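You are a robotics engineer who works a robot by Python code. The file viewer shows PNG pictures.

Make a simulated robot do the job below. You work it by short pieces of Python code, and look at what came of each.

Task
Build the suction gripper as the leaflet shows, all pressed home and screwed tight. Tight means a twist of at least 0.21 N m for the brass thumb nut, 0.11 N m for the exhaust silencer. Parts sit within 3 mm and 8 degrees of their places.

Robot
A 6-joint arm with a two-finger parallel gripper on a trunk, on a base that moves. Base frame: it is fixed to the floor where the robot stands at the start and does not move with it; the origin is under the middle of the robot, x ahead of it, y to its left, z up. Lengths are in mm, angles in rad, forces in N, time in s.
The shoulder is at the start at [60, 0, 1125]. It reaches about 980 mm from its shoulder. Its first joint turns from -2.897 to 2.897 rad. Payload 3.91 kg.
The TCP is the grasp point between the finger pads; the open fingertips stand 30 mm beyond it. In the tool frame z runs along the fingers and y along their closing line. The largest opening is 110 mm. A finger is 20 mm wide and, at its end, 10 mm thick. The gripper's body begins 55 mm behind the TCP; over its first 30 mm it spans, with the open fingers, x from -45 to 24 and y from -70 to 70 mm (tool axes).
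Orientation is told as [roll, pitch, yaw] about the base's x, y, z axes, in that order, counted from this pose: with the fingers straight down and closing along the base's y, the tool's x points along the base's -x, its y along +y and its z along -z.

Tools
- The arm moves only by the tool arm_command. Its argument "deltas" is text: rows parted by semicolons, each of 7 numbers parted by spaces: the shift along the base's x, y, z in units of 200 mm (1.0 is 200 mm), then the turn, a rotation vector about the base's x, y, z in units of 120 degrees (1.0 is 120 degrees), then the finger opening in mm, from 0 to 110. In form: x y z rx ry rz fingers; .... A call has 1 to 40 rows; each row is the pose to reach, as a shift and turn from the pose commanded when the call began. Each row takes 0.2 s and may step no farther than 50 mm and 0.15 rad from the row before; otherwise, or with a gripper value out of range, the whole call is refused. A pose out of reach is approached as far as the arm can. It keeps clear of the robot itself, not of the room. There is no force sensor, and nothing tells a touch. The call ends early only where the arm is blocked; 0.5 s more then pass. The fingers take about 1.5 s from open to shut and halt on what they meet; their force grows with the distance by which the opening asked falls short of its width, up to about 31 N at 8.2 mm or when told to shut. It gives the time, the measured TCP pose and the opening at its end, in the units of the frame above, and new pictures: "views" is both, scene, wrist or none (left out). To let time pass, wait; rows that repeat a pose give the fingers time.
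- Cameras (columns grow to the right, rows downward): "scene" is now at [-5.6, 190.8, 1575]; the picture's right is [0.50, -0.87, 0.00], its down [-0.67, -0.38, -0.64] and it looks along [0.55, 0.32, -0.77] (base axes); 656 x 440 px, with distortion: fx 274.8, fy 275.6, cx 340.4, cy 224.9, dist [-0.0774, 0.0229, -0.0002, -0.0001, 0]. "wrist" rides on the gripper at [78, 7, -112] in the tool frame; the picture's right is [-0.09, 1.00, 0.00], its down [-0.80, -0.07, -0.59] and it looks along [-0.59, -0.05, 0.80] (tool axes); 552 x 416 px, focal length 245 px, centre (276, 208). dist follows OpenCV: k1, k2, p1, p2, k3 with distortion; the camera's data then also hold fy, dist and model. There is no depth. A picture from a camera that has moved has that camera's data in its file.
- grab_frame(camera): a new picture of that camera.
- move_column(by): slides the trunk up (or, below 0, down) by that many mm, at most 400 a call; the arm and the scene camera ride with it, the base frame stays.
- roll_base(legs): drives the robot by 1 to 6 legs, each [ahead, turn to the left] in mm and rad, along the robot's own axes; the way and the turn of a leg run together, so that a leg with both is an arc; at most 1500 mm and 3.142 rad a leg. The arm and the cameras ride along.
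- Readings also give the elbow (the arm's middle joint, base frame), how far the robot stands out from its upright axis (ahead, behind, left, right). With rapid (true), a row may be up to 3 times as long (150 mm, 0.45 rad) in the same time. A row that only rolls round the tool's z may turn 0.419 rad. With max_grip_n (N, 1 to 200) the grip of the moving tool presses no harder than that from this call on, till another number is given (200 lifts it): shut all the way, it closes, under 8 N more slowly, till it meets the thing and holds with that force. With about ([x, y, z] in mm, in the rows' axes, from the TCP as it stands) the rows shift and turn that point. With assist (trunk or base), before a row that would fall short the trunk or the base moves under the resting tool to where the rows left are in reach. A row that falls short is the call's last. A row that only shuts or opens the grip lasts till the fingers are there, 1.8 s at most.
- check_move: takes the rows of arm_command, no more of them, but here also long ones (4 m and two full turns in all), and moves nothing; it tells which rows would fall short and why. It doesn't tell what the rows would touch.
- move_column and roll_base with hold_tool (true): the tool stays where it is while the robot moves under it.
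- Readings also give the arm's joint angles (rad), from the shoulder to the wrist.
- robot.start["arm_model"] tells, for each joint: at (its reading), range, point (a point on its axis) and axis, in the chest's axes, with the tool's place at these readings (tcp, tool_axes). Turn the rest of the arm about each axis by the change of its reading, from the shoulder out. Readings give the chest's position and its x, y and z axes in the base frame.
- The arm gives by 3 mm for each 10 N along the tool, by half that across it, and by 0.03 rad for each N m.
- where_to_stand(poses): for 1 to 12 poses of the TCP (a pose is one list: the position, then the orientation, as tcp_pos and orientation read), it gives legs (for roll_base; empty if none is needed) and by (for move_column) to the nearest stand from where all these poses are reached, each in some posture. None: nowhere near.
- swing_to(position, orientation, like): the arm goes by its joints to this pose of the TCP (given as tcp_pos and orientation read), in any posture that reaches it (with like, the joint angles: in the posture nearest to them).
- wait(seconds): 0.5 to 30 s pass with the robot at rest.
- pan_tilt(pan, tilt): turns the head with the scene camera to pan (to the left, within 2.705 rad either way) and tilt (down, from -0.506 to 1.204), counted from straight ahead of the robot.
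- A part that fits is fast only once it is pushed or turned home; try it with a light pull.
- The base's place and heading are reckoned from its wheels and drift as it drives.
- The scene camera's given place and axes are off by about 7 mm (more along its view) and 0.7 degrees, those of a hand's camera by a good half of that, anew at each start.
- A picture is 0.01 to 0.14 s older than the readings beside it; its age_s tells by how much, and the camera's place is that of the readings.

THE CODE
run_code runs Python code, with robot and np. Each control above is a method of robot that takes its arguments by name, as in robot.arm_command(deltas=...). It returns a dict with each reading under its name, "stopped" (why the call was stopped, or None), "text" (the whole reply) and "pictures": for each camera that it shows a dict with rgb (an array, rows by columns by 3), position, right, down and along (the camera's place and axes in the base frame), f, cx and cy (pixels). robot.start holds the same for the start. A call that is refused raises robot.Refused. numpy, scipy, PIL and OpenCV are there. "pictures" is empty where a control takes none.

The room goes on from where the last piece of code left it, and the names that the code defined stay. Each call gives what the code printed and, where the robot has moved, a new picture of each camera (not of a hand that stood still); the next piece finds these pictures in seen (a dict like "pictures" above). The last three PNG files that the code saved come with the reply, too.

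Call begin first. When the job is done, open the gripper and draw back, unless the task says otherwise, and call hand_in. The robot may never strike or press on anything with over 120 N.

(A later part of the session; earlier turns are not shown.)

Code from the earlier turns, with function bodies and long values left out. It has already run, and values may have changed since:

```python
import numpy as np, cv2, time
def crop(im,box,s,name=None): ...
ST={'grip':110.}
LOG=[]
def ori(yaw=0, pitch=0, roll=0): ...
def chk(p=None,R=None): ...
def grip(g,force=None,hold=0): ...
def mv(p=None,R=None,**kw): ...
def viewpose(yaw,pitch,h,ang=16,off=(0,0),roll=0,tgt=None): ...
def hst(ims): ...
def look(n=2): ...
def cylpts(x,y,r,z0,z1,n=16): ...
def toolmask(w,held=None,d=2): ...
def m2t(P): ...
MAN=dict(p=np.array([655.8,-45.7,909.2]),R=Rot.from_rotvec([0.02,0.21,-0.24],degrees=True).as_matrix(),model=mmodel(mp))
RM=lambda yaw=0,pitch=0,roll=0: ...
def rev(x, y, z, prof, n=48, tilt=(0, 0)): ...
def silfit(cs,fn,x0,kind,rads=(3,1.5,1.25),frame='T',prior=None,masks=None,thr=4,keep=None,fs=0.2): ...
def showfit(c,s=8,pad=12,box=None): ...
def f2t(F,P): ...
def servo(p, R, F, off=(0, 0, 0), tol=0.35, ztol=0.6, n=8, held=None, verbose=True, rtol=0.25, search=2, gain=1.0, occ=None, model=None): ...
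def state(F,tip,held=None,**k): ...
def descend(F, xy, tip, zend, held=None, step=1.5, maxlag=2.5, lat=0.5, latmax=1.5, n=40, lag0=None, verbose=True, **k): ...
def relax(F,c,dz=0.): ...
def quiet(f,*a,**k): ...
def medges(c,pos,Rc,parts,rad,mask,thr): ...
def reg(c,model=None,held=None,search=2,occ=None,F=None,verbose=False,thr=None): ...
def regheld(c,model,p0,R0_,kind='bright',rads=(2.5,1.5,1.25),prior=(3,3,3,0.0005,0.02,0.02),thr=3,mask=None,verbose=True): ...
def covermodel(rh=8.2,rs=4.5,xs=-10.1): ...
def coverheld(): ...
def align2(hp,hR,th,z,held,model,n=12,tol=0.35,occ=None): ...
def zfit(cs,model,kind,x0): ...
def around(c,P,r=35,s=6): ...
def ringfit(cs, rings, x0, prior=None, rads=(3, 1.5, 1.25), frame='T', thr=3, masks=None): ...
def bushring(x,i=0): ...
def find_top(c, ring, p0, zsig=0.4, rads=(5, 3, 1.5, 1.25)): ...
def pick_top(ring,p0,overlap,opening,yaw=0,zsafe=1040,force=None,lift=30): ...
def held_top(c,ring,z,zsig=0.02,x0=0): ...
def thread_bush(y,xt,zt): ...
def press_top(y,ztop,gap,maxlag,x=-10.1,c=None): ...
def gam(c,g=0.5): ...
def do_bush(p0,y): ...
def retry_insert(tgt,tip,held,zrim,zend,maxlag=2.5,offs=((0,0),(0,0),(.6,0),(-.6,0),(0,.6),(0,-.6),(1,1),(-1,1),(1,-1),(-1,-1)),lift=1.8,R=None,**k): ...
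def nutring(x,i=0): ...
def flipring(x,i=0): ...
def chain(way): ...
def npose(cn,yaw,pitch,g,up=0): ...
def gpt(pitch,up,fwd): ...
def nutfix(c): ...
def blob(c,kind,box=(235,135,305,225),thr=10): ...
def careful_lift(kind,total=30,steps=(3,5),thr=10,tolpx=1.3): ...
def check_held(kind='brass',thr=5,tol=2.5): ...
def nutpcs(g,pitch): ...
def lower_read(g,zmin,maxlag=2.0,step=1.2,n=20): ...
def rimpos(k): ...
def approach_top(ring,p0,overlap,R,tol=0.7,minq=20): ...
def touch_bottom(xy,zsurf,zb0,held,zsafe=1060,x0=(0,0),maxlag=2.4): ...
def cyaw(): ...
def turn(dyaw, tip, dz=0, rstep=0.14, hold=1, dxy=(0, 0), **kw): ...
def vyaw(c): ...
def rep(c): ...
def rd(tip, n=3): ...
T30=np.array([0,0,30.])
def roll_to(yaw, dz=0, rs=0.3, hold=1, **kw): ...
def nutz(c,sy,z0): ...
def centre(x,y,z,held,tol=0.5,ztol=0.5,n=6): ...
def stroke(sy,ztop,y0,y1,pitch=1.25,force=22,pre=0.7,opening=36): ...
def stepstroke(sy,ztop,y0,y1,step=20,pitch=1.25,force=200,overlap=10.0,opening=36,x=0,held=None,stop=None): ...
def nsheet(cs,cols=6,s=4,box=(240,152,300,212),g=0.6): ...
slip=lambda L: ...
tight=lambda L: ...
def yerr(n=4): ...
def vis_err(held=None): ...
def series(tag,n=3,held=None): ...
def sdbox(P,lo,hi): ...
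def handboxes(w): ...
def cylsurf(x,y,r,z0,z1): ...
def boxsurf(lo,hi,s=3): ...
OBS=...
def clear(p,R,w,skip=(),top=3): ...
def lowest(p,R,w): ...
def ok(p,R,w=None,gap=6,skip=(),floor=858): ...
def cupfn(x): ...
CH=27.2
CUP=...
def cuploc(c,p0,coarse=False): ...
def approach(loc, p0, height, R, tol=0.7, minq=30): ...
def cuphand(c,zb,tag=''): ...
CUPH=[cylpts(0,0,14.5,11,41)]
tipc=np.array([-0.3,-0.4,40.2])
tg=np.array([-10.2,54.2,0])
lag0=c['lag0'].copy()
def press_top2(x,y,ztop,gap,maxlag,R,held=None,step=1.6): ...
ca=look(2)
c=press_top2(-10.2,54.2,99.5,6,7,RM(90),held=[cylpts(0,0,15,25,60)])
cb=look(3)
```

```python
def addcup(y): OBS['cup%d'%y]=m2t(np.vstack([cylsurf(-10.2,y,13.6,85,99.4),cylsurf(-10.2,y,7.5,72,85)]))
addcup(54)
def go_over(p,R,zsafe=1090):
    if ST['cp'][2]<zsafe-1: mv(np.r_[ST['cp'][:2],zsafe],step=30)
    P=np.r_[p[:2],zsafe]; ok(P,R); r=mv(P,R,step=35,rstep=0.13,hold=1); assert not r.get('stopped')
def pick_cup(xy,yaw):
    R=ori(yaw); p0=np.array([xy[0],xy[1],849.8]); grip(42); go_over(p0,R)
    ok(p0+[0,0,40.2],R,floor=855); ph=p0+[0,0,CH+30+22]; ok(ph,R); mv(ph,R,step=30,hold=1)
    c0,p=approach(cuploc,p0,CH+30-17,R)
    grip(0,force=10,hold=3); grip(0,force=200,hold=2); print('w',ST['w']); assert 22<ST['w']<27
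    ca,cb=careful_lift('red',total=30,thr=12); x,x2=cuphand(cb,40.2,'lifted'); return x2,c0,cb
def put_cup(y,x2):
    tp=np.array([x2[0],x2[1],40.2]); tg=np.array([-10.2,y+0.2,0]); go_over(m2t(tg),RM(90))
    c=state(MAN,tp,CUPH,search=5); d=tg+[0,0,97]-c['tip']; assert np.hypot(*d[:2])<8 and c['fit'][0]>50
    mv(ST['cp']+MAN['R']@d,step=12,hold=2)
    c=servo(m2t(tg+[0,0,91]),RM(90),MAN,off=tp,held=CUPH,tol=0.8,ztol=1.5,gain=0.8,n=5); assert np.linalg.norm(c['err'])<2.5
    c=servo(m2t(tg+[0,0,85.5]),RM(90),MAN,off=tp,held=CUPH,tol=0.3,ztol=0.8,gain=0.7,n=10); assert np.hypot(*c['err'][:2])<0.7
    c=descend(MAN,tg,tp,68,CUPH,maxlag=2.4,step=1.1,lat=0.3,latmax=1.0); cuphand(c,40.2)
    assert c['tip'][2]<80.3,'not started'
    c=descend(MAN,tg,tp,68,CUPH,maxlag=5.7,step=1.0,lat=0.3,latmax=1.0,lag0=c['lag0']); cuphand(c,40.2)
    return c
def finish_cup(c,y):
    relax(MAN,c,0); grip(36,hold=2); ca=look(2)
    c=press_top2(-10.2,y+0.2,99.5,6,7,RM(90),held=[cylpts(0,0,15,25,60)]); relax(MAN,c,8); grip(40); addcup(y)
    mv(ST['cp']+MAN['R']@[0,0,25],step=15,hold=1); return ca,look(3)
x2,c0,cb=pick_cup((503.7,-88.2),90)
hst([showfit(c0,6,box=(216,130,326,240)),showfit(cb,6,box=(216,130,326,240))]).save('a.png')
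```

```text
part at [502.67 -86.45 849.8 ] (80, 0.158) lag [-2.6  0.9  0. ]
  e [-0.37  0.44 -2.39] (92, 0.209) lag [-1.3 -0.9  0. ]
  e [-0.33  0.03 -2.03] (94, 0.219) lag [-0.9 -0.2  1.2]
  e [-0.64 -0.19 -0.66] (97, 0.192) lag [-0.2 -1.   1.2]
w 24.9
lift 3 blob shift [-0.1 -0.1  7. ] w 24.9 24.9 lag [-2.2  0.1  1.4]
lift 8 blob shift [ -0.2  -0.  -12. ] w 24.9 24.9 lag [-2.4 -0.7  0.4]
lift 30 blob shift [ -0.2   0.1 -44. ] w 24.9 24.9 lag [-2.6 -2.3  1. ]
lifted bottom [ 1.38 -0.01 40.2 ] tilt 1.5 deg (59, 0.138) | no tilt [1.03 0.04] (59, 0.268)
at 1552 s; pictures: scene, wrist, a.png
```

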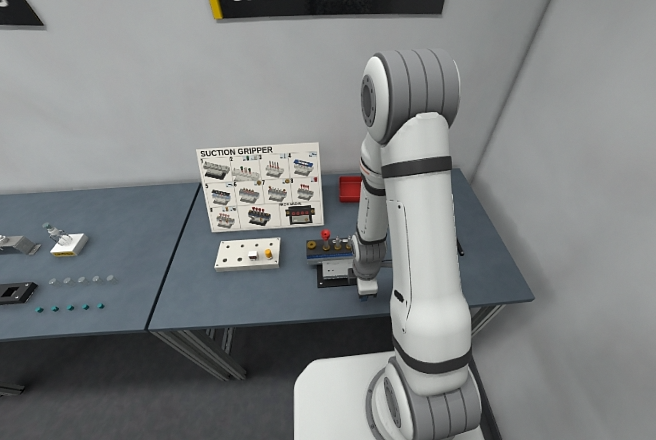

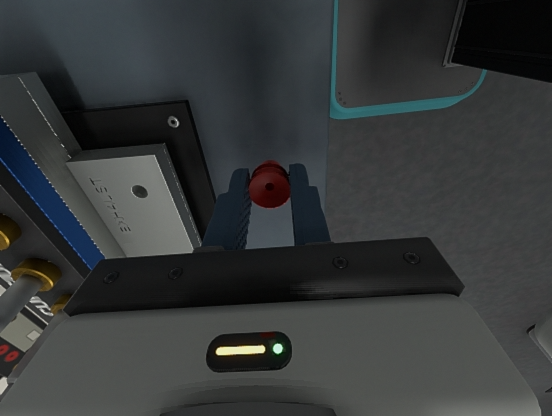

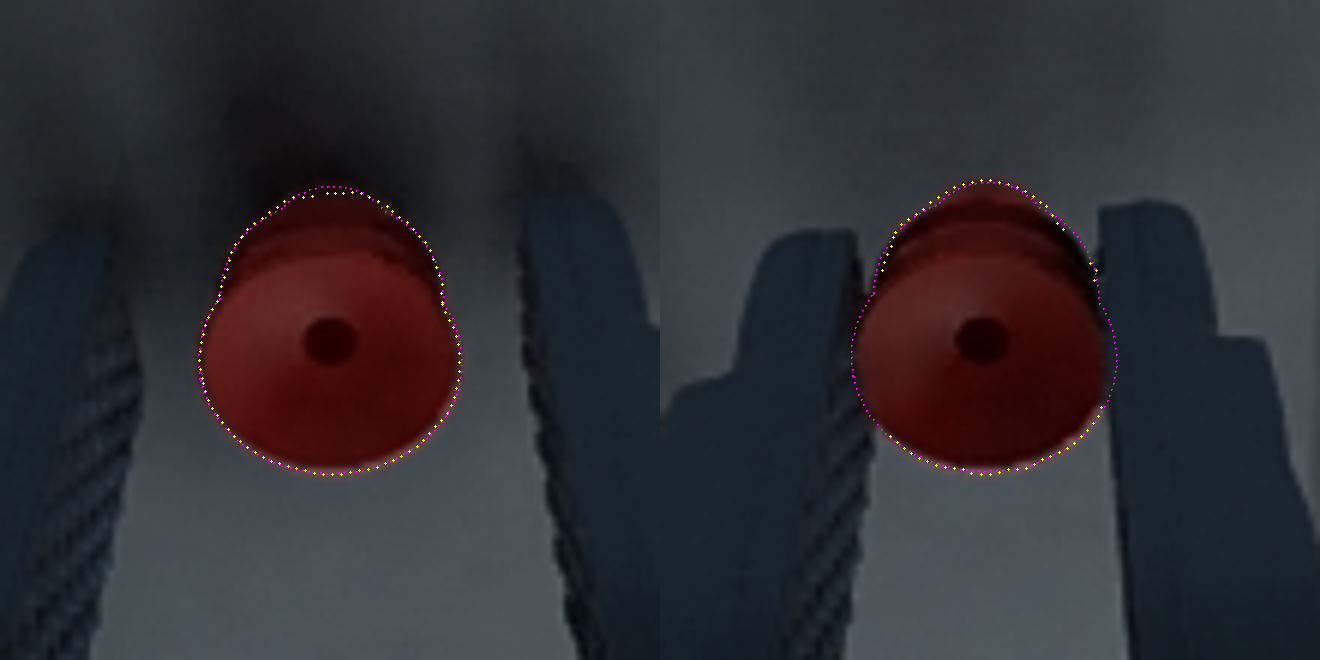

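```python
def put_cup(y,c0,cb):
    zb=float(np.clip(c0['vp'][2]-849.8,39.5,41.2)); zb=(zb+40.2)/2; x,x2=cuphand(cb,zb)
    tp=np.array([x2[0],x2[1],zb]); tg=np.array([-10.2,y+0.2,0]); go_over(m2t(tg),RM(90))
    c=state(MAN,tp,CUPH,search=5); d=tg+[0,0,97]-c['tip']; assert np.hypot(*d[:2])<8 and c['fit'][0]>50
    mv(ST['cp']+MAN['R']@d,step=12,hold=2)
    c=servo(m2t(tg+[0,0,91]),RM(90),MAN,off=tp,held=CUPH,tol=0.8,ztol=1.5,gain=0.8,n=5); assert np.linalg.norm(c['err'])<2.5
    c=servo(m2t(tg+[0,0,85.5]),RM(90),MAN,off=tp,held=CUPH,tol=0.3,ztol=0.8,gain=0.7,n=10); assert np.hypot(*c['err'][:2])<0.9
    c=descend(MAN,tg,tp,68,CUPH,maxlag=2.4,step=1.1,lat=0.3,latmax=1.0); cuphand(c,zb); G['c']=c; G['tp']=tp
    assert c['tip'][2]<80.3,'not started'
    c=descend(MAN,tg,tp,68,CUPH,maxlag=5.7,step=1.0,lat=0.3,latmax=1.0,lag0=c['lag0']); cuphand(c,zb); G['c']=c
    return c
G={}
c=put_cup(18,c0,cb); showfit(c,7,box=(216,110,326,220)).save('a.png')
```

```text
bottom [ 1.29 -0.07 40.53] tilt 2.0 deg (60, 0.165) | no tilt [0.81 0.01] (59, 0.318)
servo 1 e [ 0.45 -0.02 -0.92] ang 0.44 (146, 0.141)
servo 10 e [ 0.18  0.31 -0.18] ang 0.4 (147, 0.146)
  tip [-10.38  17.88  85.68] give [0. 0. 0.] w 24.9 147
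  tip [-10.17  18.81  84.45] give [ 0.15  0.83 -0.13] w 24.9 147
  tip [-9.92 18.95 83.04] give [ 0.42  1.15 -0.44] w 24.9 147
  tip [-9.89 17.9  82.95] give [0.53 0.33 0.57] w 24.9 147
  tip [-9.75 18.09 81.55] give [0.76 0.44 0.27] w 24.9 147
  tip [-9.66 18.13 80.89] give [0.98 0.44 0.71] w 24.9 146
  tip [-10.32  18.31  80.14] give [0.49 0.6  1.05] w 24.9 146
  tip [-10.18  18.45  79.06] give [0.6  0.77 1.08] w 24.9 146
  tip [-10.14  18.45  78.57] give [0.64 0.85 1.69] w 24.9 146
  tip [-10.19  17.77  77.9 ] give [0.61 0.25 2.12] w 24.9 146
  tip [-10.12  17.32  77.6 ] give [ 0.68 -0.33  2.7 ] w 24.9 146
descend contact tip [-10.12  17.32  77.6 ] give [ 0.68 -0.33  2.7 ]
 bottom [ 1.45 -0.37 40.53] tilt 3.6 deg (58, 0.289) | no tilt [ 0.59 -0.27] (56, 0.556)
  tip [-10.12  17.32  77.6 ] give [ 0.68 -0.33  2.7 ] w 24.9 146
  tip [-10.16  18.04  77.22] give [0.67 0.12 3.32] w 24.9 147
  tip [-10.22  18.13  76.7 ] give [0.62 0.17 3.8 ] w 24.9 147
  tip [-10.41  18.34  76.45] give [0.42 0.36 4.55] w 24.9 146
  tip [-10.68  17.98  74.19] give [0.09 0.04 3.29] w 24.9 145
  tip [-10.21  18.12  72.88] give [0.41 0.11 2.98] w 24.9 146
  tip [-10.01  17.71  72.26] give [ 0.61 -0.32  3.36] w 24.9 147
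  tip [-10.05  18.08  72.21] give [ 0.62 -0.1   4.31] w 24.9 147
  tip [-10.23  18.12  72.09] give [ 0.49 -0.09  5.2 ] w 24.9 147
  tip [-10.22  18.13  72.1 ] give [ 0.49 -0.11  6.2 ] w 24.9 147
descend contact tip [-10.22  18.13  72.1 ] give [ 0.49 -0.11  6.2 ]
 bottom [ 1.44 -0.26 40.53] tilt 3.3 deg (56, 0.268) | no tilt [ 0.68 -0.3 ] (56, 0.493)
at 1578 s; pictures: scene, wrist, a.png
```

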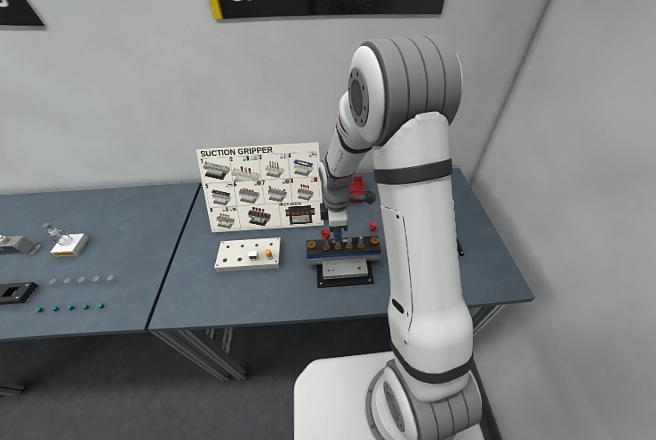

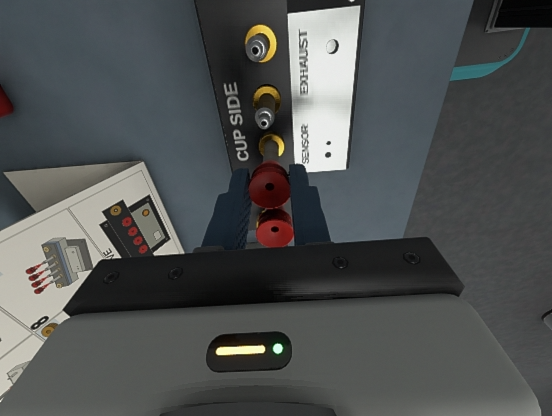

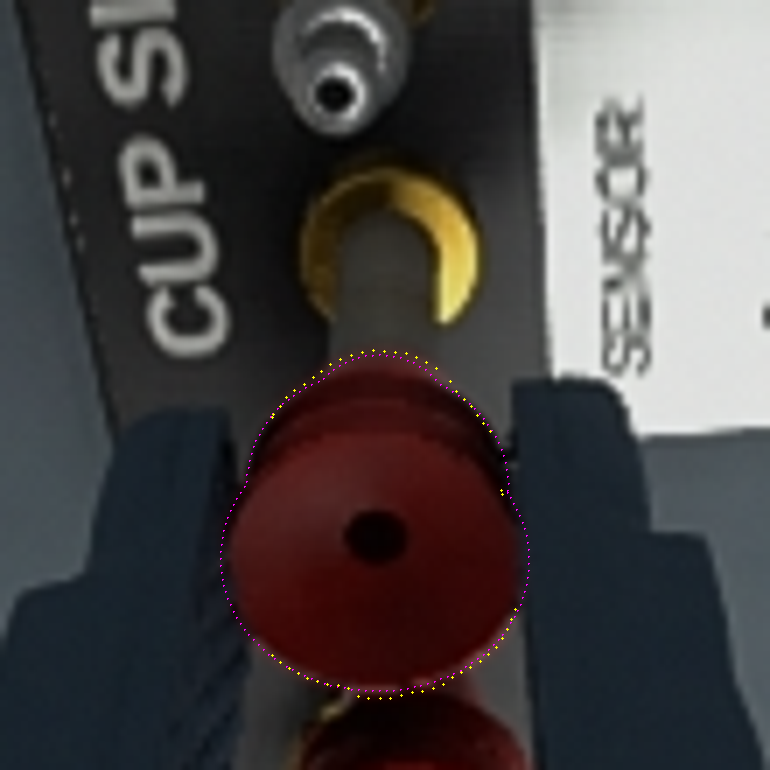

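```python
ca,cd=quiet(finish_cup,c,18)
x2,c0,cb=pick_cup((778.9,-167.9),90)
hst([crop(cd,(206,80,336,230),4),showfit(c0,5,box=(216,130,326,240)),showfit(cb,5,box=(216,130,326,240))]).save('a.png')
```

```text
servo 1 e [-0.54 -0.09 -0.55] ang 0.39 (140, 0.152)
descend contact tip [-10.44  18.74  99.28] give [-0.92  0.39  7.23]
part at [ 779.61 -168.18  849.8 ] (78, 0.117) lag [-1.6 -4.6  1.5]
  e [ 1.7  -1.85 -2.86] (91, 0.175) lag [-2.1 -1.8  1.1]
  e [ 0.35 -2.18  0.43] (93, 0.3) lag [-2.  -1.3 -0.3]
  e [-0.9  -0.35 -1.25] (97, 0.2) lag [-1.1 -0.   1.1]
  e [ 0.1   0.71 -1.22] (94, 0.185) lag [-0.6 -1.3  1.9]
  e [-0.25 -0.55  0.32] (93, 0.232) lag [-0.6 -0.8  1.1]
w 24.6
lift 3 blob shift [-0.1  0.  -5. ] w 24.6 24.6 lag [-0.9 -2.1  1.4]
lift 8 blob shift [ -0.1   0.1 -17. ] w 24.6 24.6 lag [-1.7 -1.   0.2]
lift 30 blob shift [  0.    0.1 -43. ] w 24.6 24.6 lag [-1.5 -0.4  0.7]
lifted bottom [ 0.79  0.13 40.2 ] tilt 3.9 deg (61, 0.243) | no tilt [-0.25  0.03] (57, 0.288)
at 1607 s; pictures: scene, wrist, a.png
```

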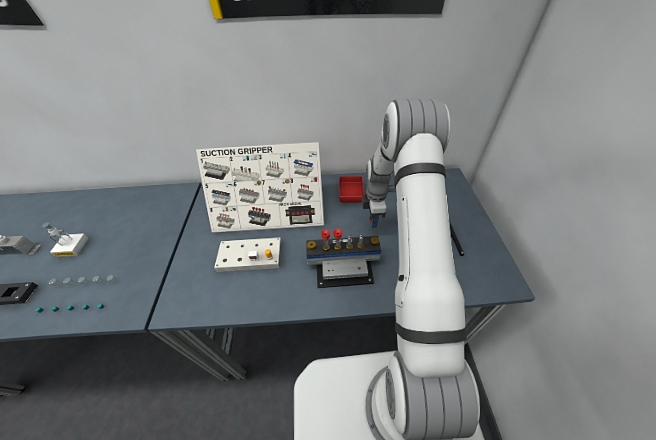

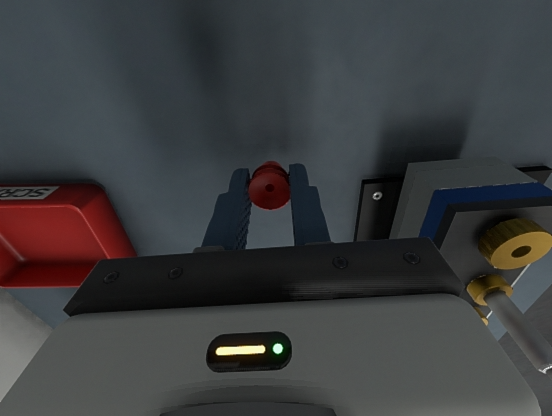

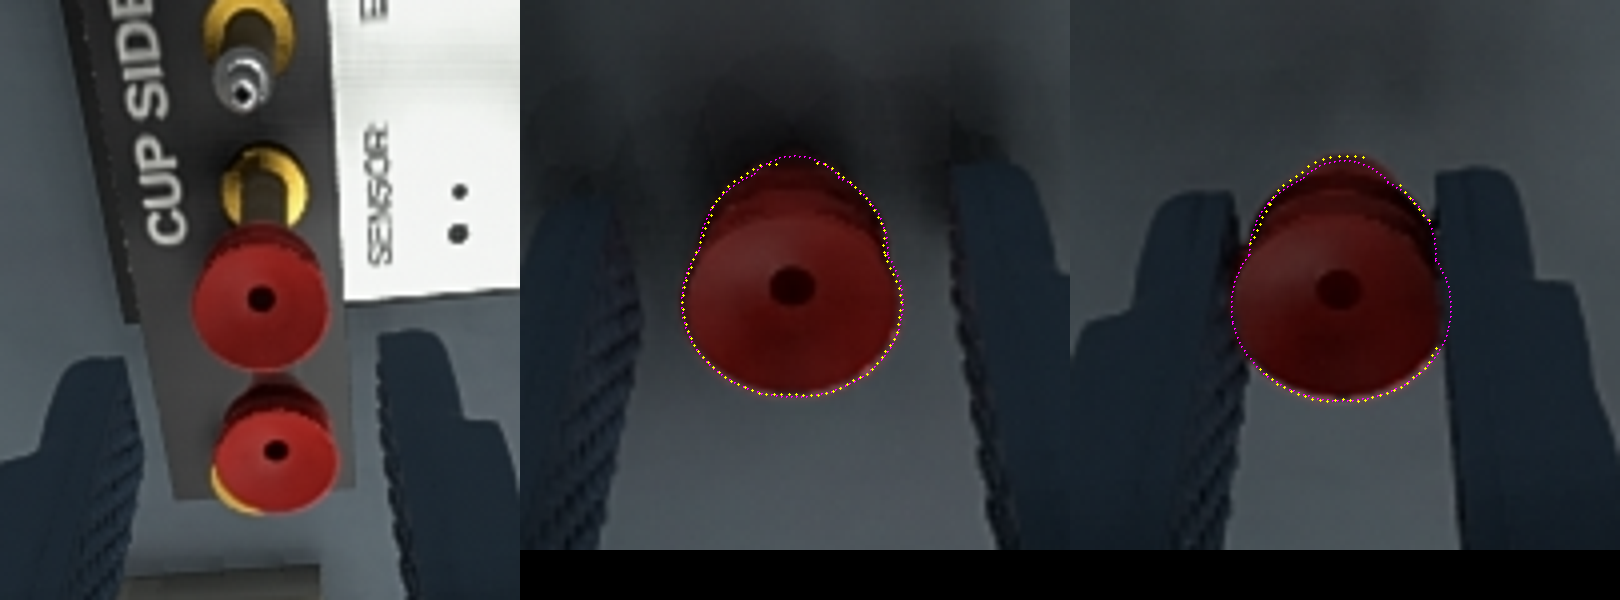

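```python
def cuptilt(c,zb,tag=''):
    pr=[[(r,-h) for r,h in pc] for pc in CUP]
    x,q=silfit([c],lambda x:rev(x[0],x[1],zb,pr,tilt=(x[2],x[3])),[0,0,0,0],'red',rads=(3,2,1.5),frame='tool',masks=[toolmask(c['w'],d=0)],prior=[10,10,0.2,0.2],thr=3)
    print(tag,'bottom',x[:2].round(2),'tilt',np.degrees(x[2:]).round(1),'top',(x[:2]-x[2:]*CH).round(2),q); return x
cb=look(5); xt=cuptilt(cb,40.1)
k0=[k for k in LOG[-400:] if 24<k['w']<25.5 and 'ol' in k]
for k in k0: cuptilt(k,40.2,str(k['id']))
showfit(cb,10,box=(236,148,306,218)).save('a.png')
```

```text
bottom [0.82 0.66] tilt [3.7 2.1] top [-0.94 -0.32] (65, 0.216)
1299 bottom [-0.91 -0.05] tilt [-1.7  0.9] top [-0.11 -0.49] (64, 0.163)
1300 bottom [-0.62 -0.15] tilt [-0.8  0.6] top [-0.23 -0.41] (58, 0.167)
1304 bottom [-0.15 -0.49] tilt [ 0.3 -0.1] top [-0.32 -0.43] (61, 0.178)
1305 bottom [-0.79 -0.04] tilt [-1.2  1.5] top [-0.21 -0.76] (43, 0.364)
1307 bottom [ 0.21 -0.94] tilt [ 2.5 -1. ] top [-0.98 -0.45] (53, 0.154)
1308 bottom [ 0.11 -0.78] tilt [ 2.2 -1.1] top [-0.95 -0.26] (51, 0.1)
1327 bottom [ 0.  -0.7] tilt [ 1.8 -1. ] top [-0.87 -0.21] (51, 0.117)
1338 bottom [ 0.1  -0.89] tilt [ 2.3 -1. ] top [-0.98 -0.41] (52, 0.092)
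1361 bottom [1.38 0.32] tilt [1.6 1.3] top [ 0.6  -0.29] (59, 0.141)
1386 bottom [1.53 0.25] tilt [3.2 1.8] top [ 0.   -0.61] (60, 0.232)
1396 bottom [1.61 0.12] tilt [3.2 1.4] top [ 0.08 -0.52] (58, 0.281)
1420 bottom [0.78 0.68] tilt [3.8 2.2] top [-1.02 -0.36] (64, 0.199)
1421 bottom [0.77 0.76] tilt [3.9 2.5] top [-1.07 -0.43] (64, 0.172)
at 1607 s; pictures: a.png
```

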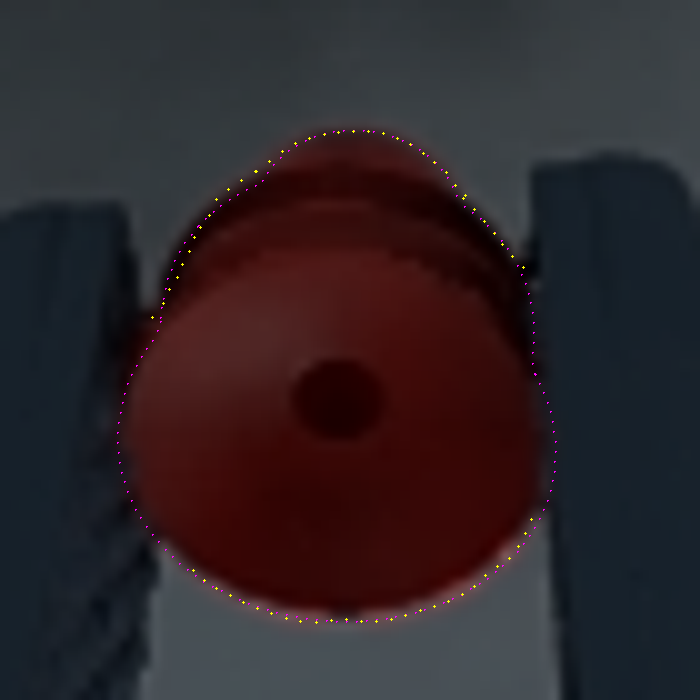

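```python
def put_cup(y,tp):
    tp=np.array(tp,float); zb=tp[2]; tg=np.array([-10.2,y+0.2,0]); go_over(m2t(tg),RM(90))
    c=state(MAN,tp,CUPH,search=5); d=tg+[0,0,97]-c['tip']; assert np.hypot(*d[:2])<8 and c['fit'][0]>50
    mv(ST['cp']+MAN['R']@d,step=12,hold=2)
    c=servo(m2t(tg+[0,0,91]),RM(90),MAN,off=tp,held=CUPH,tol=0.8,ztol=1.5,gain=0.8,n=5); assert np.linalg.norm(c['err'])<2.5
    c=servo(m2t(tg+[0,0,85.5]),RM(90),MAN,off=tp,held=CUPH,tol=0.3,ztol=0.8,gain=0.7,n=10); assert np.hypot(*c['err'][:2])<0.9
    c=descend(MAN,tg,tp,68,CUPH,maxlag=2.4,step=1.1,lat=0.3,latmax=1.0); cuptilt(c,zb); G['c']=c; G['tp']=tp
    assert c['tip'][2]<80.3,'not started'
    c=descend(MAN,tg,tp,68,CUPH,maxlag=5.7,step=1.0,lat=0.3,latmax=1.0,lag0=c['lag0']); cuptilt(c,zb); G['c']=c
    return c
c=put_cup(-18,[0.4,0.4,40.1]); showfit(c,7,box=(216,110,326,220)).save('a.png')
```

```text
servo: big error [-1.21  -0.001 -8.019]
servo 0 e [-1.21 -0.   -8.02] ang 0.38 (137, 0.161)
Traceback (most recent call last):
  File "code152", line 12, in <module>
    c=put_cup(-18,[0.4,0.4,40.1]); showfit(c,7,box=(216,110,326,220)).save('a.png')
  File "code152", line 6, in put_cup
    c=servo(m2t(tg+[0,0,91]),RM(90),MAN,off=tp,held=CUPH,tol=0.8,ztol=1.5,gain=0.8,n=5); assert np.linalg.norm(c['err'])<2.5
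                                                                                                ^^^^^^^^^^^^^^^^^^^^^^^^^^^^
AssertionError
at 1612 s; pictures: scene, wrist
```

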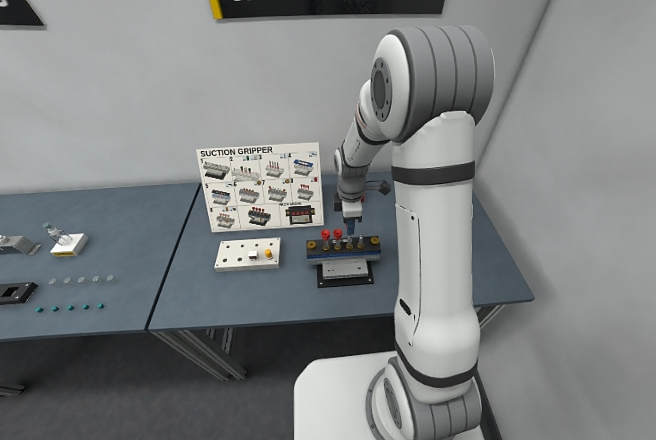

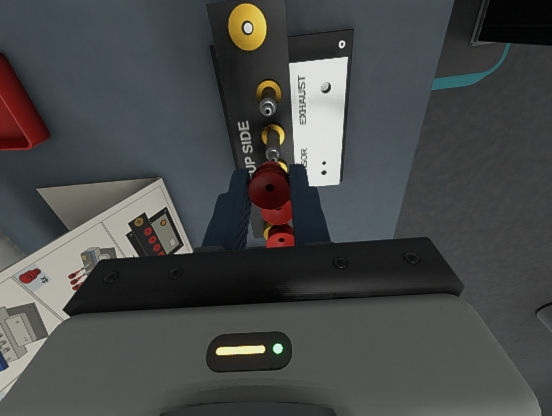

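```python
def put_cup(y,tp,travel_=True):
    tp=np.array(tp,float); zb=tp[2]; tg=np.array([-10.2,y+0.2,0])
    if travel_: go_over(m2t(tg),RM(90))
    c=state(MAN,tp,CUPH,search=5); d=tg+[0,0,94]-c['tip']; assert np.hypot(*d[:2])<8 and c['fit'][0]>50
    mv(ST['cp']+MAN['R']@d,step=12,hold=2)
    c=servo(m2t(tg+[0,0,91]),RM(90),MAN,off=tp,held=CUPH,tol=0.8,ztol=1.2,gain=0.8,n=5); assert np.linalg.norm(c['err'])<2.5
    c=servo(m2t(tg+[0,0,85.5]),RM(90),MAN,off=tp,held=CUPH,tol=0.3,ztol=0.8,gain=0.7,n=10); assert np.hypot(*c['err'][:2])<0.9
    c=descend(MAN,tg,tp,68,CUPH,maxlag=2.4,step=1.1,lat=0.3,latmax=1.0); cuptilt(c,zb); G['c']=c; G['tp']=tp
    assert c['tip'][2]<80.3,'not started'
    c=descend(MAN,tg,tp,68,CUPH,maxlag=5.7,step=1.0,lat=0.3,latmax=1.0,lag0=c['lag0']); cuptilt(c,zb); G['c']=c
    return c
c=put_cup(-18,[0.4,0.4,40.1],False); showfit(c,7,box=(216,110,326,220)).save('a.png')
```

```text
servo 2 e [-0.33 -0.1  -0.2 ] ang 0.41 (137, 0.156)
servo 3 e [ 0.08 -0.21  0.21] ang 0.36 (137, 0.159)
  tip [-10.28 -17.59  85.29] give [0. 0. 0.] w 24.6 137
  tip [-10.1  -18.59  83.9 ] give [ 0.15 -0.93 -0.29] w 24.6 136
  tip [ -9.84 -17.44  82.72] give [ 0.44 -0.02 -0.37] w 24.6 138
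  tip [-10.7  -17.31  82.13] give [-0.31  0.21  0.14] w 24.6 137
  tip [-10.36 -17.26  80.83] give [-0.12  0.41 -0.06] w 24.6 137
  tip [-10.21 -18.15  80.77] give [-0.02 -0.32  0.98] w 24.6 136
  tip [-10.1  -18.16  80.01] give [ 0.09 -0.43  1.33] w 24.6 136
  tip [ -9.29 -17.94  79.28] give [ 0.93 -0.32  1.69] w 24.6 138
  tip [ -9.35 -17.76  78.06] give [ 1.14 -0.18  1.58] w 24.6 138
  tip [ -9.96 -18.06  77.11] give [ 0.78 -0.47  1.72] w 24.6 137
  tip [-10.7  -17.8   77.05] give [ 0.12 -0.29  2.76] w 24.6 136
descend contact tip [-10.7  -17.8   77.05] give [ 0.12 -0.29  2.76]
 bottom [1.06 0.93] tilt [5.8 3.2] top [-1.68 -0.59] (60, 0.241)
  tip [-10.7  -17.8   77.04] give [ 0.12 -0.28  2.75] w 24.6 136
  tip [-10.88 -17.46  76.4 ] give [-0.21  0.05  3.11] w 24.6 137
  tip [-10.55 -18.01  76.03] give [-0.09 -0.39  3.75] w 24.6 137
  tip [-10.86 -18.41  74.19] give [-0.5  -0.86  2.9 ] w 24.6 137
  tip [-10.28 -18.02  73.07] give [-0.11 -0.65  2.78] w 24.6 137
  tip [-10.87 -17.72  71.67] give [-0.73 -0.42  2.38] w 24.6 137
  tip [-10.3  -17.39  71.31] give [-0.36 -0.06  3.02] w 24.6 137
  tip [-10.18 -17.36  71.09] give [-0.27  0.09  3.8 ] w 24.6 136
  tip [-10.05 -17.34  71.05] give [-0.14  0.24  4.76] w 24.6 137
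  tip [ -9.46 -17.66  71.06] give [0.5  0.07 5.77] w 24.6 138
descend contact tip [ -9.46 -17.66  71.06] give [0.5  0.07 5.77]
 bottom [0.98 0.64] tilt [5.6 1.7] top [-1.67 -0.18] (59, 0.206)
at 1630 s; pictures: scene, wrist, a.png
```

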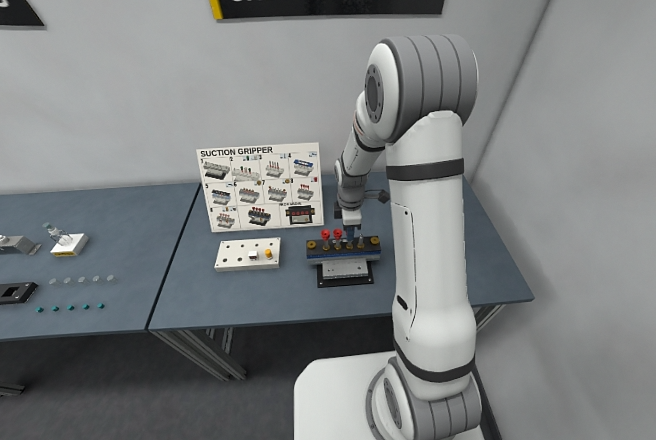

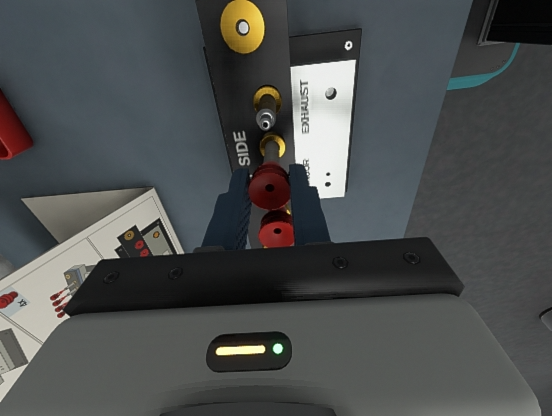

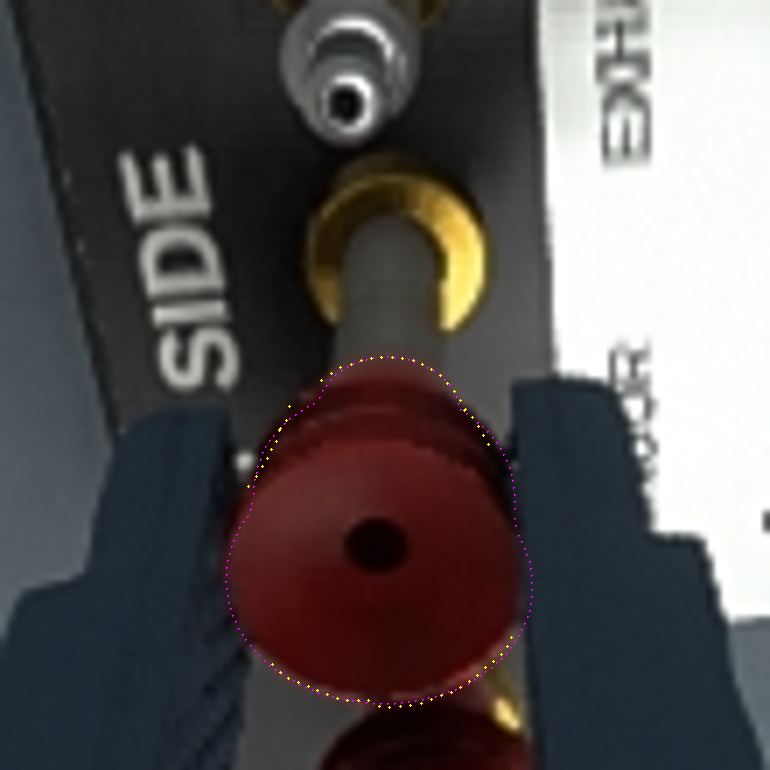

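```python
ca,cd=quiet(finish_cup,c,-18)
cd=reg(cd)
def cupfit(cs,y):
    fn=lambda x:[f2t(MAN,p) for p in rev(x[0],x[1],72.1,CUP,tilt=(x[2],x[3]))]
    x,q=silfit(cs,fn,[-10.2,y+0.2,0,0],'red',rads=(2.5,1.5),prior=[0.3,0.3,0.2,0.2],thr=3); print(y,x[:2].round(2),np.degrees(x[2:]).round(1),q); return x
ca=reg(ca,held=CUPH); cupfit([ca,cd],-18)
hst([showfit(ca,5,box=(206,110,336,240)),showfit(cd,5,box=(206,110,336,240))]).save('a.png')
for yaw in (90,45,0):
    try: ok(np.array([900,-341,890.]),ori(yaw),floor=855); print(yaw,'ok')
    except Exception as e: print(yaw,e)
```

```text
servo 4 e [-0.54  0.23 -0.94] ang 0.33 (126, 0.158)
descend contact tip [ -9.09 -18.08  99.44] give [ 0.29 -0.52  7.49]
-18 [ -9.97 -18.33] [-0.3  2.8] (173, 0.25)
90 ok
45 ok
0 ok
at 1646 s; pictures: scene, wrist, a.png
```

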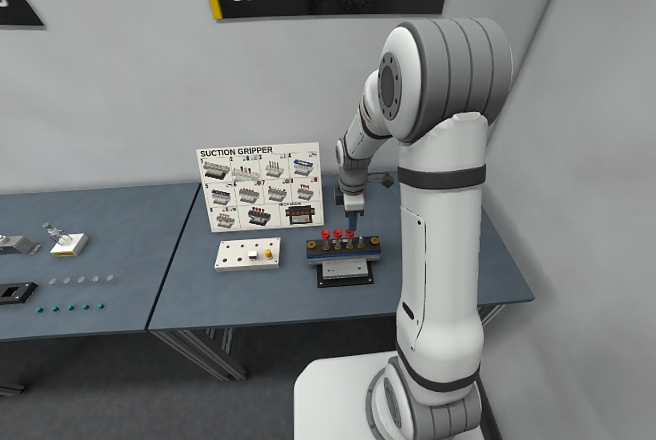

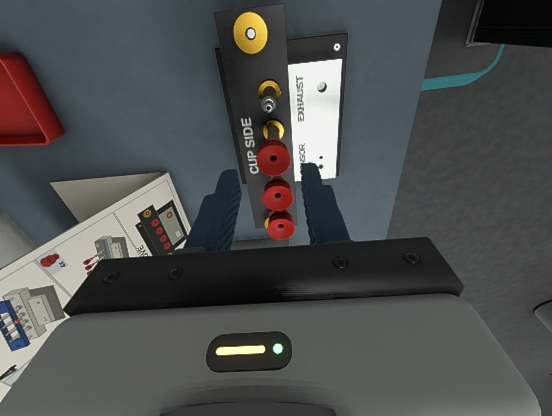

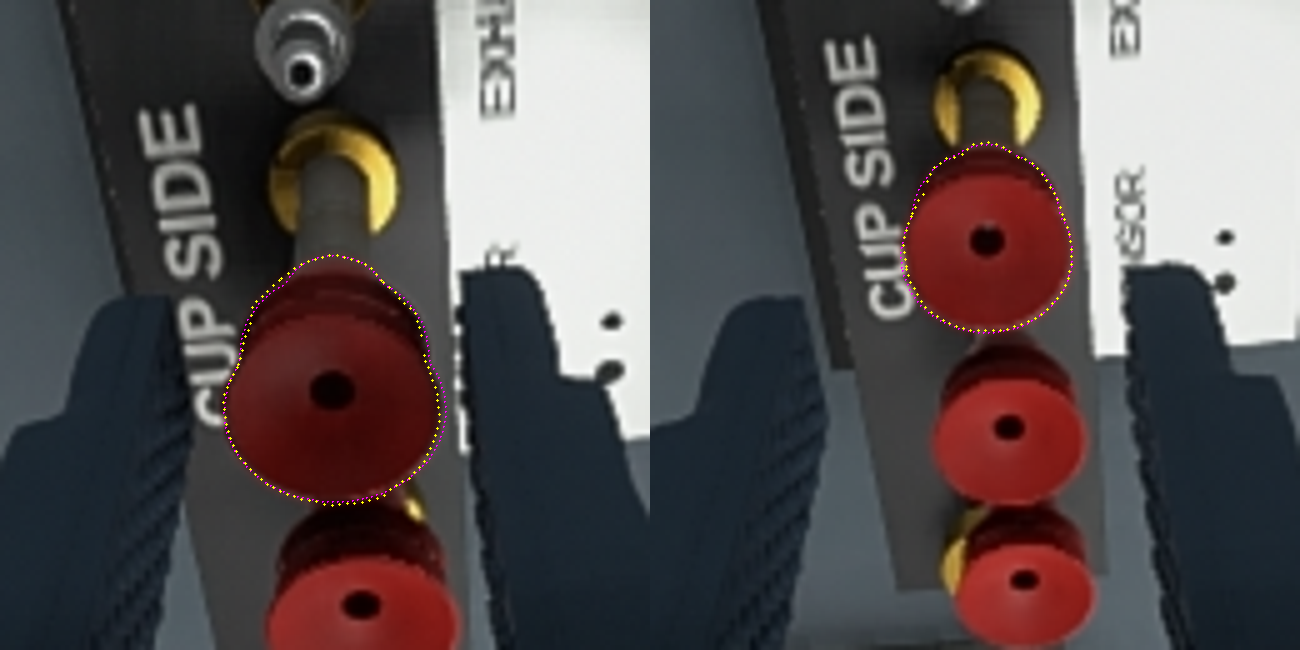

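```python
grip(42); go_over(np.array([900,-341,0.]),ori(90)); mv(np.array([900,-341,985.]),step=30,hold=1)
c=look(3); p,q=cuploc(c,[900,-341,849.8],True); print(p,q); showfit(c,6,pad=25).save('a.png')
```

```text
[ 901.17  -339.685  849.799] (62, 0.087)
at 1652 s; pictures: scene, wrist, a.png
```

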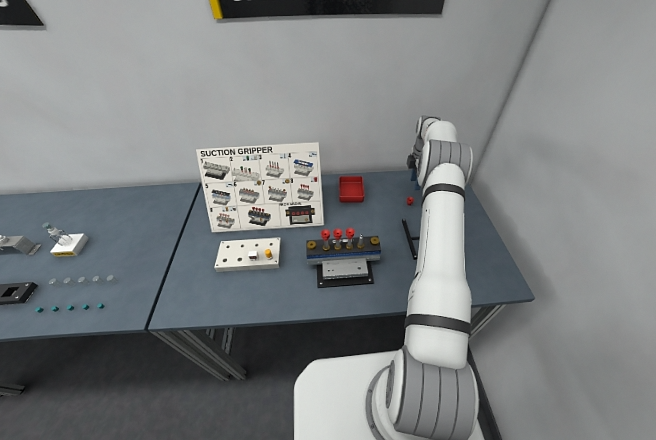

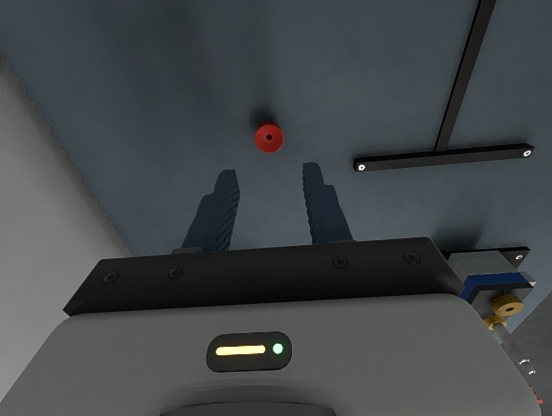

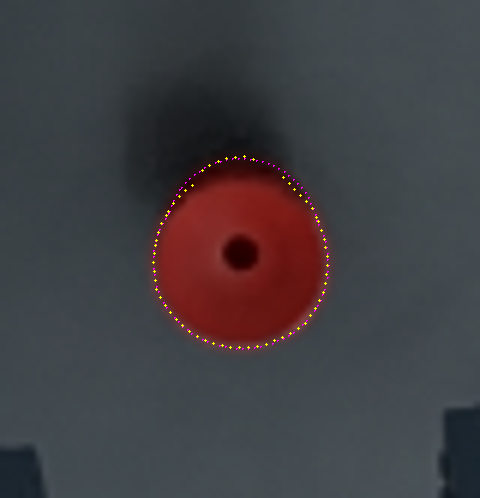

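```python
R=ori(90); p0=np.r_[p[:2],849.8]; ok(p0+[0,0,40.2],R,floor=855); mv(p0+[0,0,CH+52],R,step=25,hold=1)
c0,p=approach(cuploc,p0,CH+30-17,R)
grip(0,force=10,hold=3); cuptilt(look(3),40.2,'10N'); grip(0,force=200,hold=2); print('w',ST['w']); assert 22<ST['w']<27
ca,cb=careful_lift('red',total=30,thr=12); cb=look(5); x,x2=cuphand(cb,40.2,'lifted'); xt=cuptilt(cb,40.2); print(c0['vp'][2]-849.8)
hst([showfit(c0,6,box=(216,130,326,240)),showfit(cb,6,box=(216,130,326,240))]).save('a.png')
```

```text
part at [ 901.16 -339.64  849.8 ] (80, 0.165) lag [-0.6 -0.4  2.7]
  e [ 1.38  0.82 -3.89] (93, 0.14) lag [-1.6 -0.9  2.9]
  e [ 0.95  0.38 -0.05] (98, 0.174) lag [-2.5 -2.   1.6]
  e [-0.33 -0.75  0.46] (95, 0.237) lag [-1.3 -1.   1.1]
  e [-0.61  0.07  1.31] (98, 0.277) lag [-1.6 -0.7 -0. ]
  e [-0.87  0.73 -0.68] (98, 0.237) lag [-0.6 -1.   1.1]
  e [-0.07  0.63 -0.14] (97, 0.187) lag [-0.8 -2.   1. ]
10N bottom [-0.64  0.83] tilt [-0.8  2.9] top [-0.25 -0.53] (65, 0.24)
w 25.0
lift 3 blob shift [ 0. -0. -3.] w 25.0 25.0 lag [ 0.1 -1.6  0.5]
lift 8 blob shift [  0.2   0.  -10. ] w 25.0 25.0 lag [ 1.  -0.8  1.1]
lift 30 blob shift [  0.1   0.2 -70. ] w 25.0 25.0 lag [-0.8 -1.6 -0. ]
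lifted bottom [ 0.14  0.07 40.2 ] tilt 1.8 deg (64, 0.161) | no tilt [-0.31  0.1 ] (61, 0.283)
 bottom [0.07 0.67] tilt [1.8 2.4] top [-0.8  -0.47] (62, 0.158)
40.33558086954031
at 1665 s; pictures: scene, wrist, a.png
```

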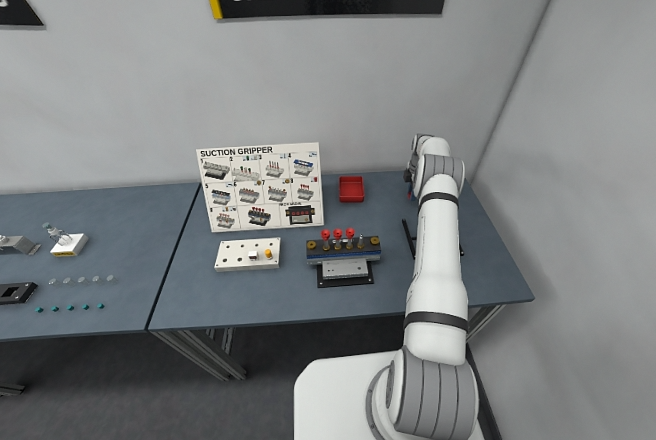

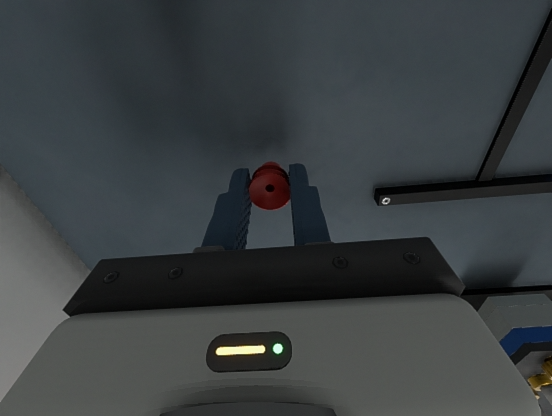

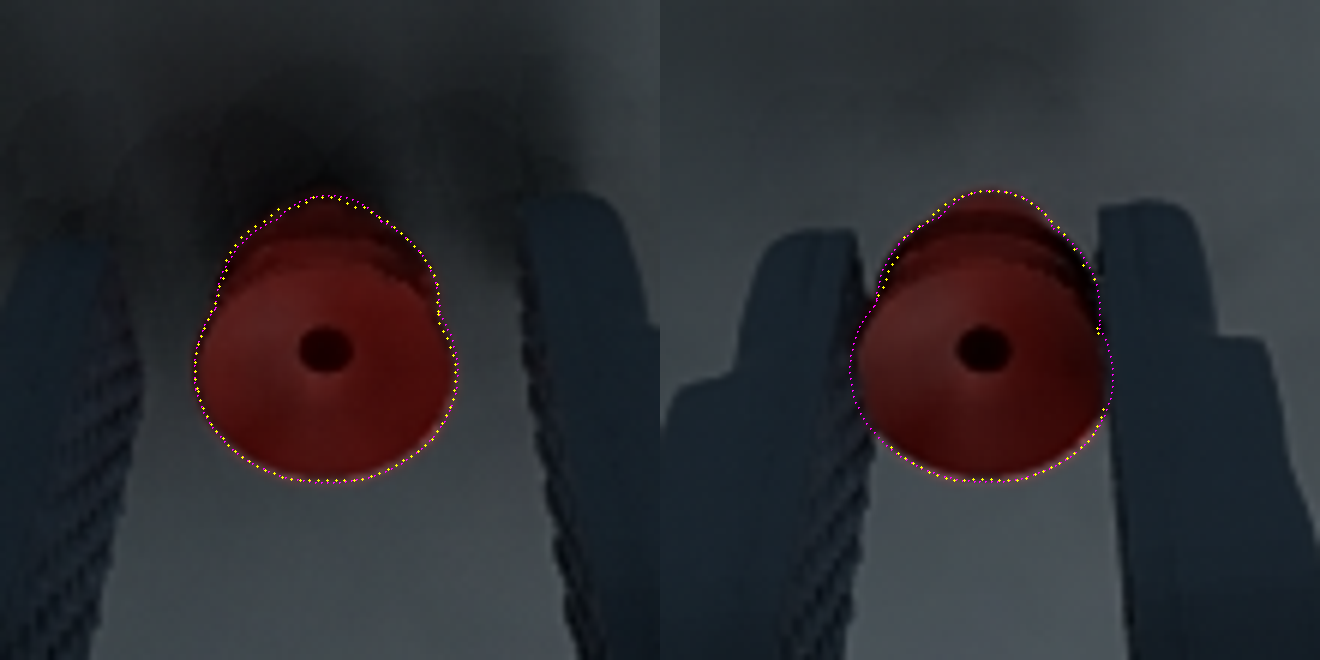

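```python
c=put_cup(-54,[-0.2,0.3,40.25]); I=showfit(c,6,box=(216,110,326,220))
if c['tip'][2]<73: ca,cd=quiet(finish_cup,c,-54); hst([I,crop(cd,(196,100,346,250),4.4)]).save('a.png')
else: I.save('a.png')
```

```text
servo 1 e [ 0.63  0.29 -0.61] ang 0.23 (113, 0.137)
servo 2 e [ 0.23  0.16 -0.45] ang 0.21 (117, 0.136)
  tip [-10.43 -53.97  85.95] give [0. 0. 0.] w 25.0 117
  tip [-10.13 -53.96  84.63] give [ 0.23 -0.05 -0.22] w 25.0 118
  tip [-10.88 -53.92  83.62] give [-0.5  -0.05 -0.13] w 25.0 114
  tip [-10.94 -53.96  83.66] give [-0.76 -0.13  1.01] w 25.0 114
  tip [-10.88 -53.89  82.36] give [-0.93 -0.11  0.81] w 25.0 114
  tip [-11.31 -53.67  81.38] give [-1.56  0.09  0.93] w 25.0 113
  tip [-11.18 -53.76  80.98] give [-1.74  0.04  1.63] w 25.0 112
  tip [-10.18 -53.68  80.1 ] give [-0.75  0.13  1.85] w 25.0 119
  tip [ -9.49 -53.79  78.96] give [-0.05  0.06  1.81] w 25.0 121
  tip [ -9.52 -53.26  78.54] give [0.13 0.59 2.49] w 25.0 121
descend contact tip [ -9.52 -53.26  78.54] give [0.13 0.59 2.49]
 bottom [ 0.38 -0.07] tilt [ 3.6 -2.2] top [-1.34  0.97] (59, 0.344)
  tip [ -9.52 -53.26  78.53] give [0.13 0.59 2.48] w 25.0 121
  tip [ -9.87 -53.5   78.18] give [-0.01  0.51  3.13] w 25.0 119
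  tip [-10.17 -53.64  77.53] give [-0.21  0.46  3.48] w 25.0 119
  tip [-10.22 -53.69  77.  ] give [-0.25  0.46  3.95] w 25.0 119
  tip [-10.14 -53.73  76.66] give [-0.18  0.45  4.61] w 25.0 118
  tip [-10.07 -53.73  74.86] give [-0.1   0.48  3.81] w 25.0 119
  tip [-10.14 -53.73  72.94] give [-0.12  0.5   2.89] w 25.0 118
  tip [-10.14 -53.73  72.93] give [-0.11  0.52  3.88] w 25.0 118
  tip [ -9.9  -54.29  72.39] give [ 0.16 -0.02  4.34] w 25.0 119
  tip [ -9.65 -54.07  72.01] give [0.49 0.05 4.96] w 25.0 120
  tip [-10.11 -54.42  71.83] give [ 0.2  -0.38  5.78] w 25.0 120
descend contact tip [-10.11 -54.42  71.83] give [ 0.2  -0.38  5.78]
 bottom [0.63 0.54] tilt [5.  2.4] top [-1.75 -0.58] (61, 0.28)
servo 4 e [-0.56  0.16  0.08] ang 0.26 (100, 0.128)
descend contact tip [ -9.9  -52.57  99.8 ] give [-0.09  0.97  7.73]
at 1700 s; pictures: scene, wrist, a.png
```

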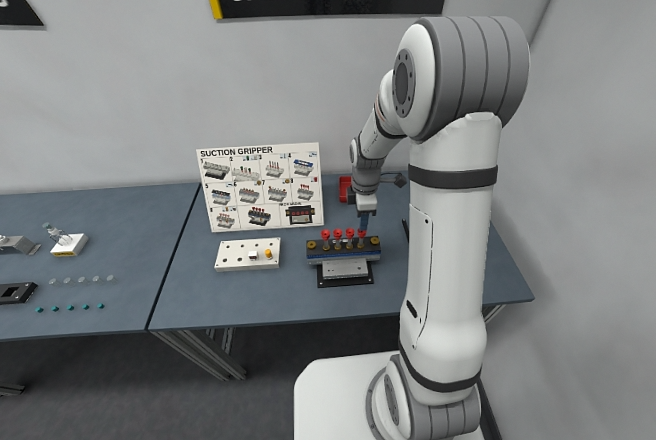

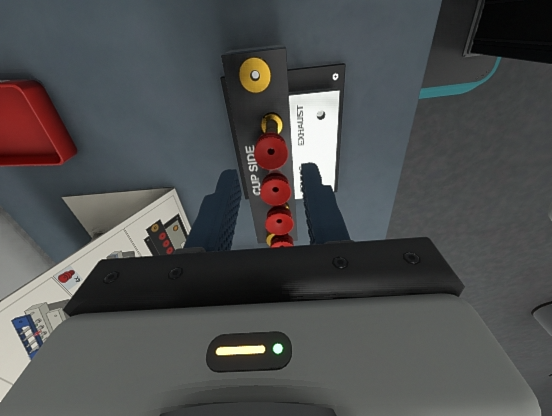

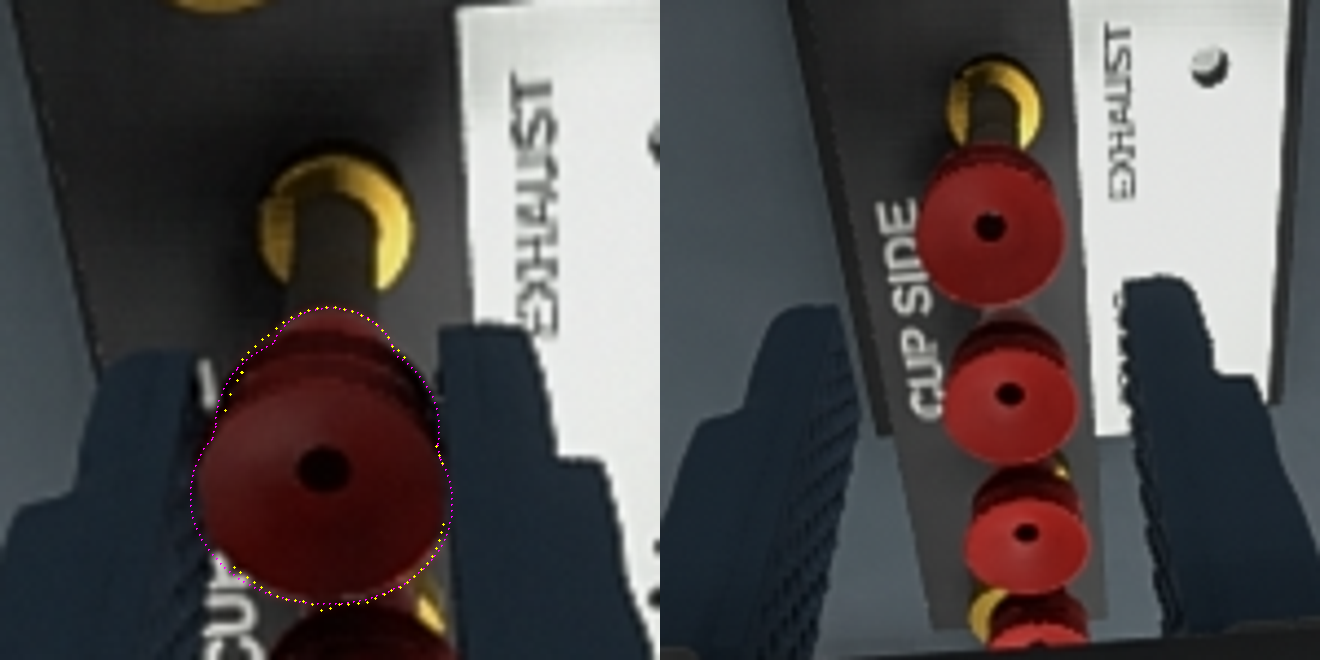

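```python
mv(np.r_[ST['cp'][:2],1100],step=30); grip(100)
TG=m2t([-10,0,75])
for yaw in (0,165,-160,150):
    for pit in (55,45,35):
      for h in (215,):
        P=viewpose(yaw,pit,h,24,tgt=TG); t=chk(*P)['text']; print(yaw,pit,h,P[0].round(0),clear(*P,100,top=1),round(lowest(*P,100)),t[:60])
```

```text
0 55 215 [ 572.  -53. 1027.] [(31.3, 'cup-54', 'tipR')] 994 would fall short: row 4, 5, 6 (row 4: joint 3, 6 at its end 
0 45 215 [ 580.  -53. 1040.] [(28.3, 'cup-54', 'tipR')] 1011 would fall short: row 5, 6 (row 5: joint 3, 6 at its end (1 
0 35 215 [ 590.  -53. 1050.] [(26.7, 'cup-54', 'tipR')] 1020 would fall short: row 5, 6 (row 5: the arm can't take that p
165 55 215 [ 720.  -58. 1027.] [(18.5, 'cup-54', 'tipL')] 994 every row is in reach
165 45 215 [ 712.  -56. 1040.] [(17.9, 'cup-54', 'tipL')] 1011 every row is in reach
165 35 215 [ 702.  -53. 1050.] [(18.8, 'cup-54', 'tipL')] 1020 every row is in reach
-160 55 215 [ 714.  -14. 1027.] [(-32.4, 'leaflet', 'back')] 994 would fall short: row 7 (row 7: joint 6 at its end (1 is at 
-160 45 215 [ 706.  -16. 1040.] [(-26.5, 'leaflet', 'cam')] 1011 would fall short: row 7 (row 7: joint 6 at its end (1 is at 
-160 35 215 [ 696.  -20. 1050.] [(-22.4, 'leaflet', 'cam')] 1020 would fall short: row 7 (row 7: joint 6 at its end (1 is at 
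150 55 215 [ 714.  -77. 1027.] [(7.4, 'cup-54', 'tipL')] 994 every row is in reach
150 45 215 [ 707.  -73. 1040.] [(8.7, 'cup-54', 'tipL')] 1011 every row is in reach
150 35 215 [ 698.  -68. 1050.] [(11.4, 'cup-54', 'tipL')] 1020 every row is in reach
at 1702 s; pictures: scene, wrist
```

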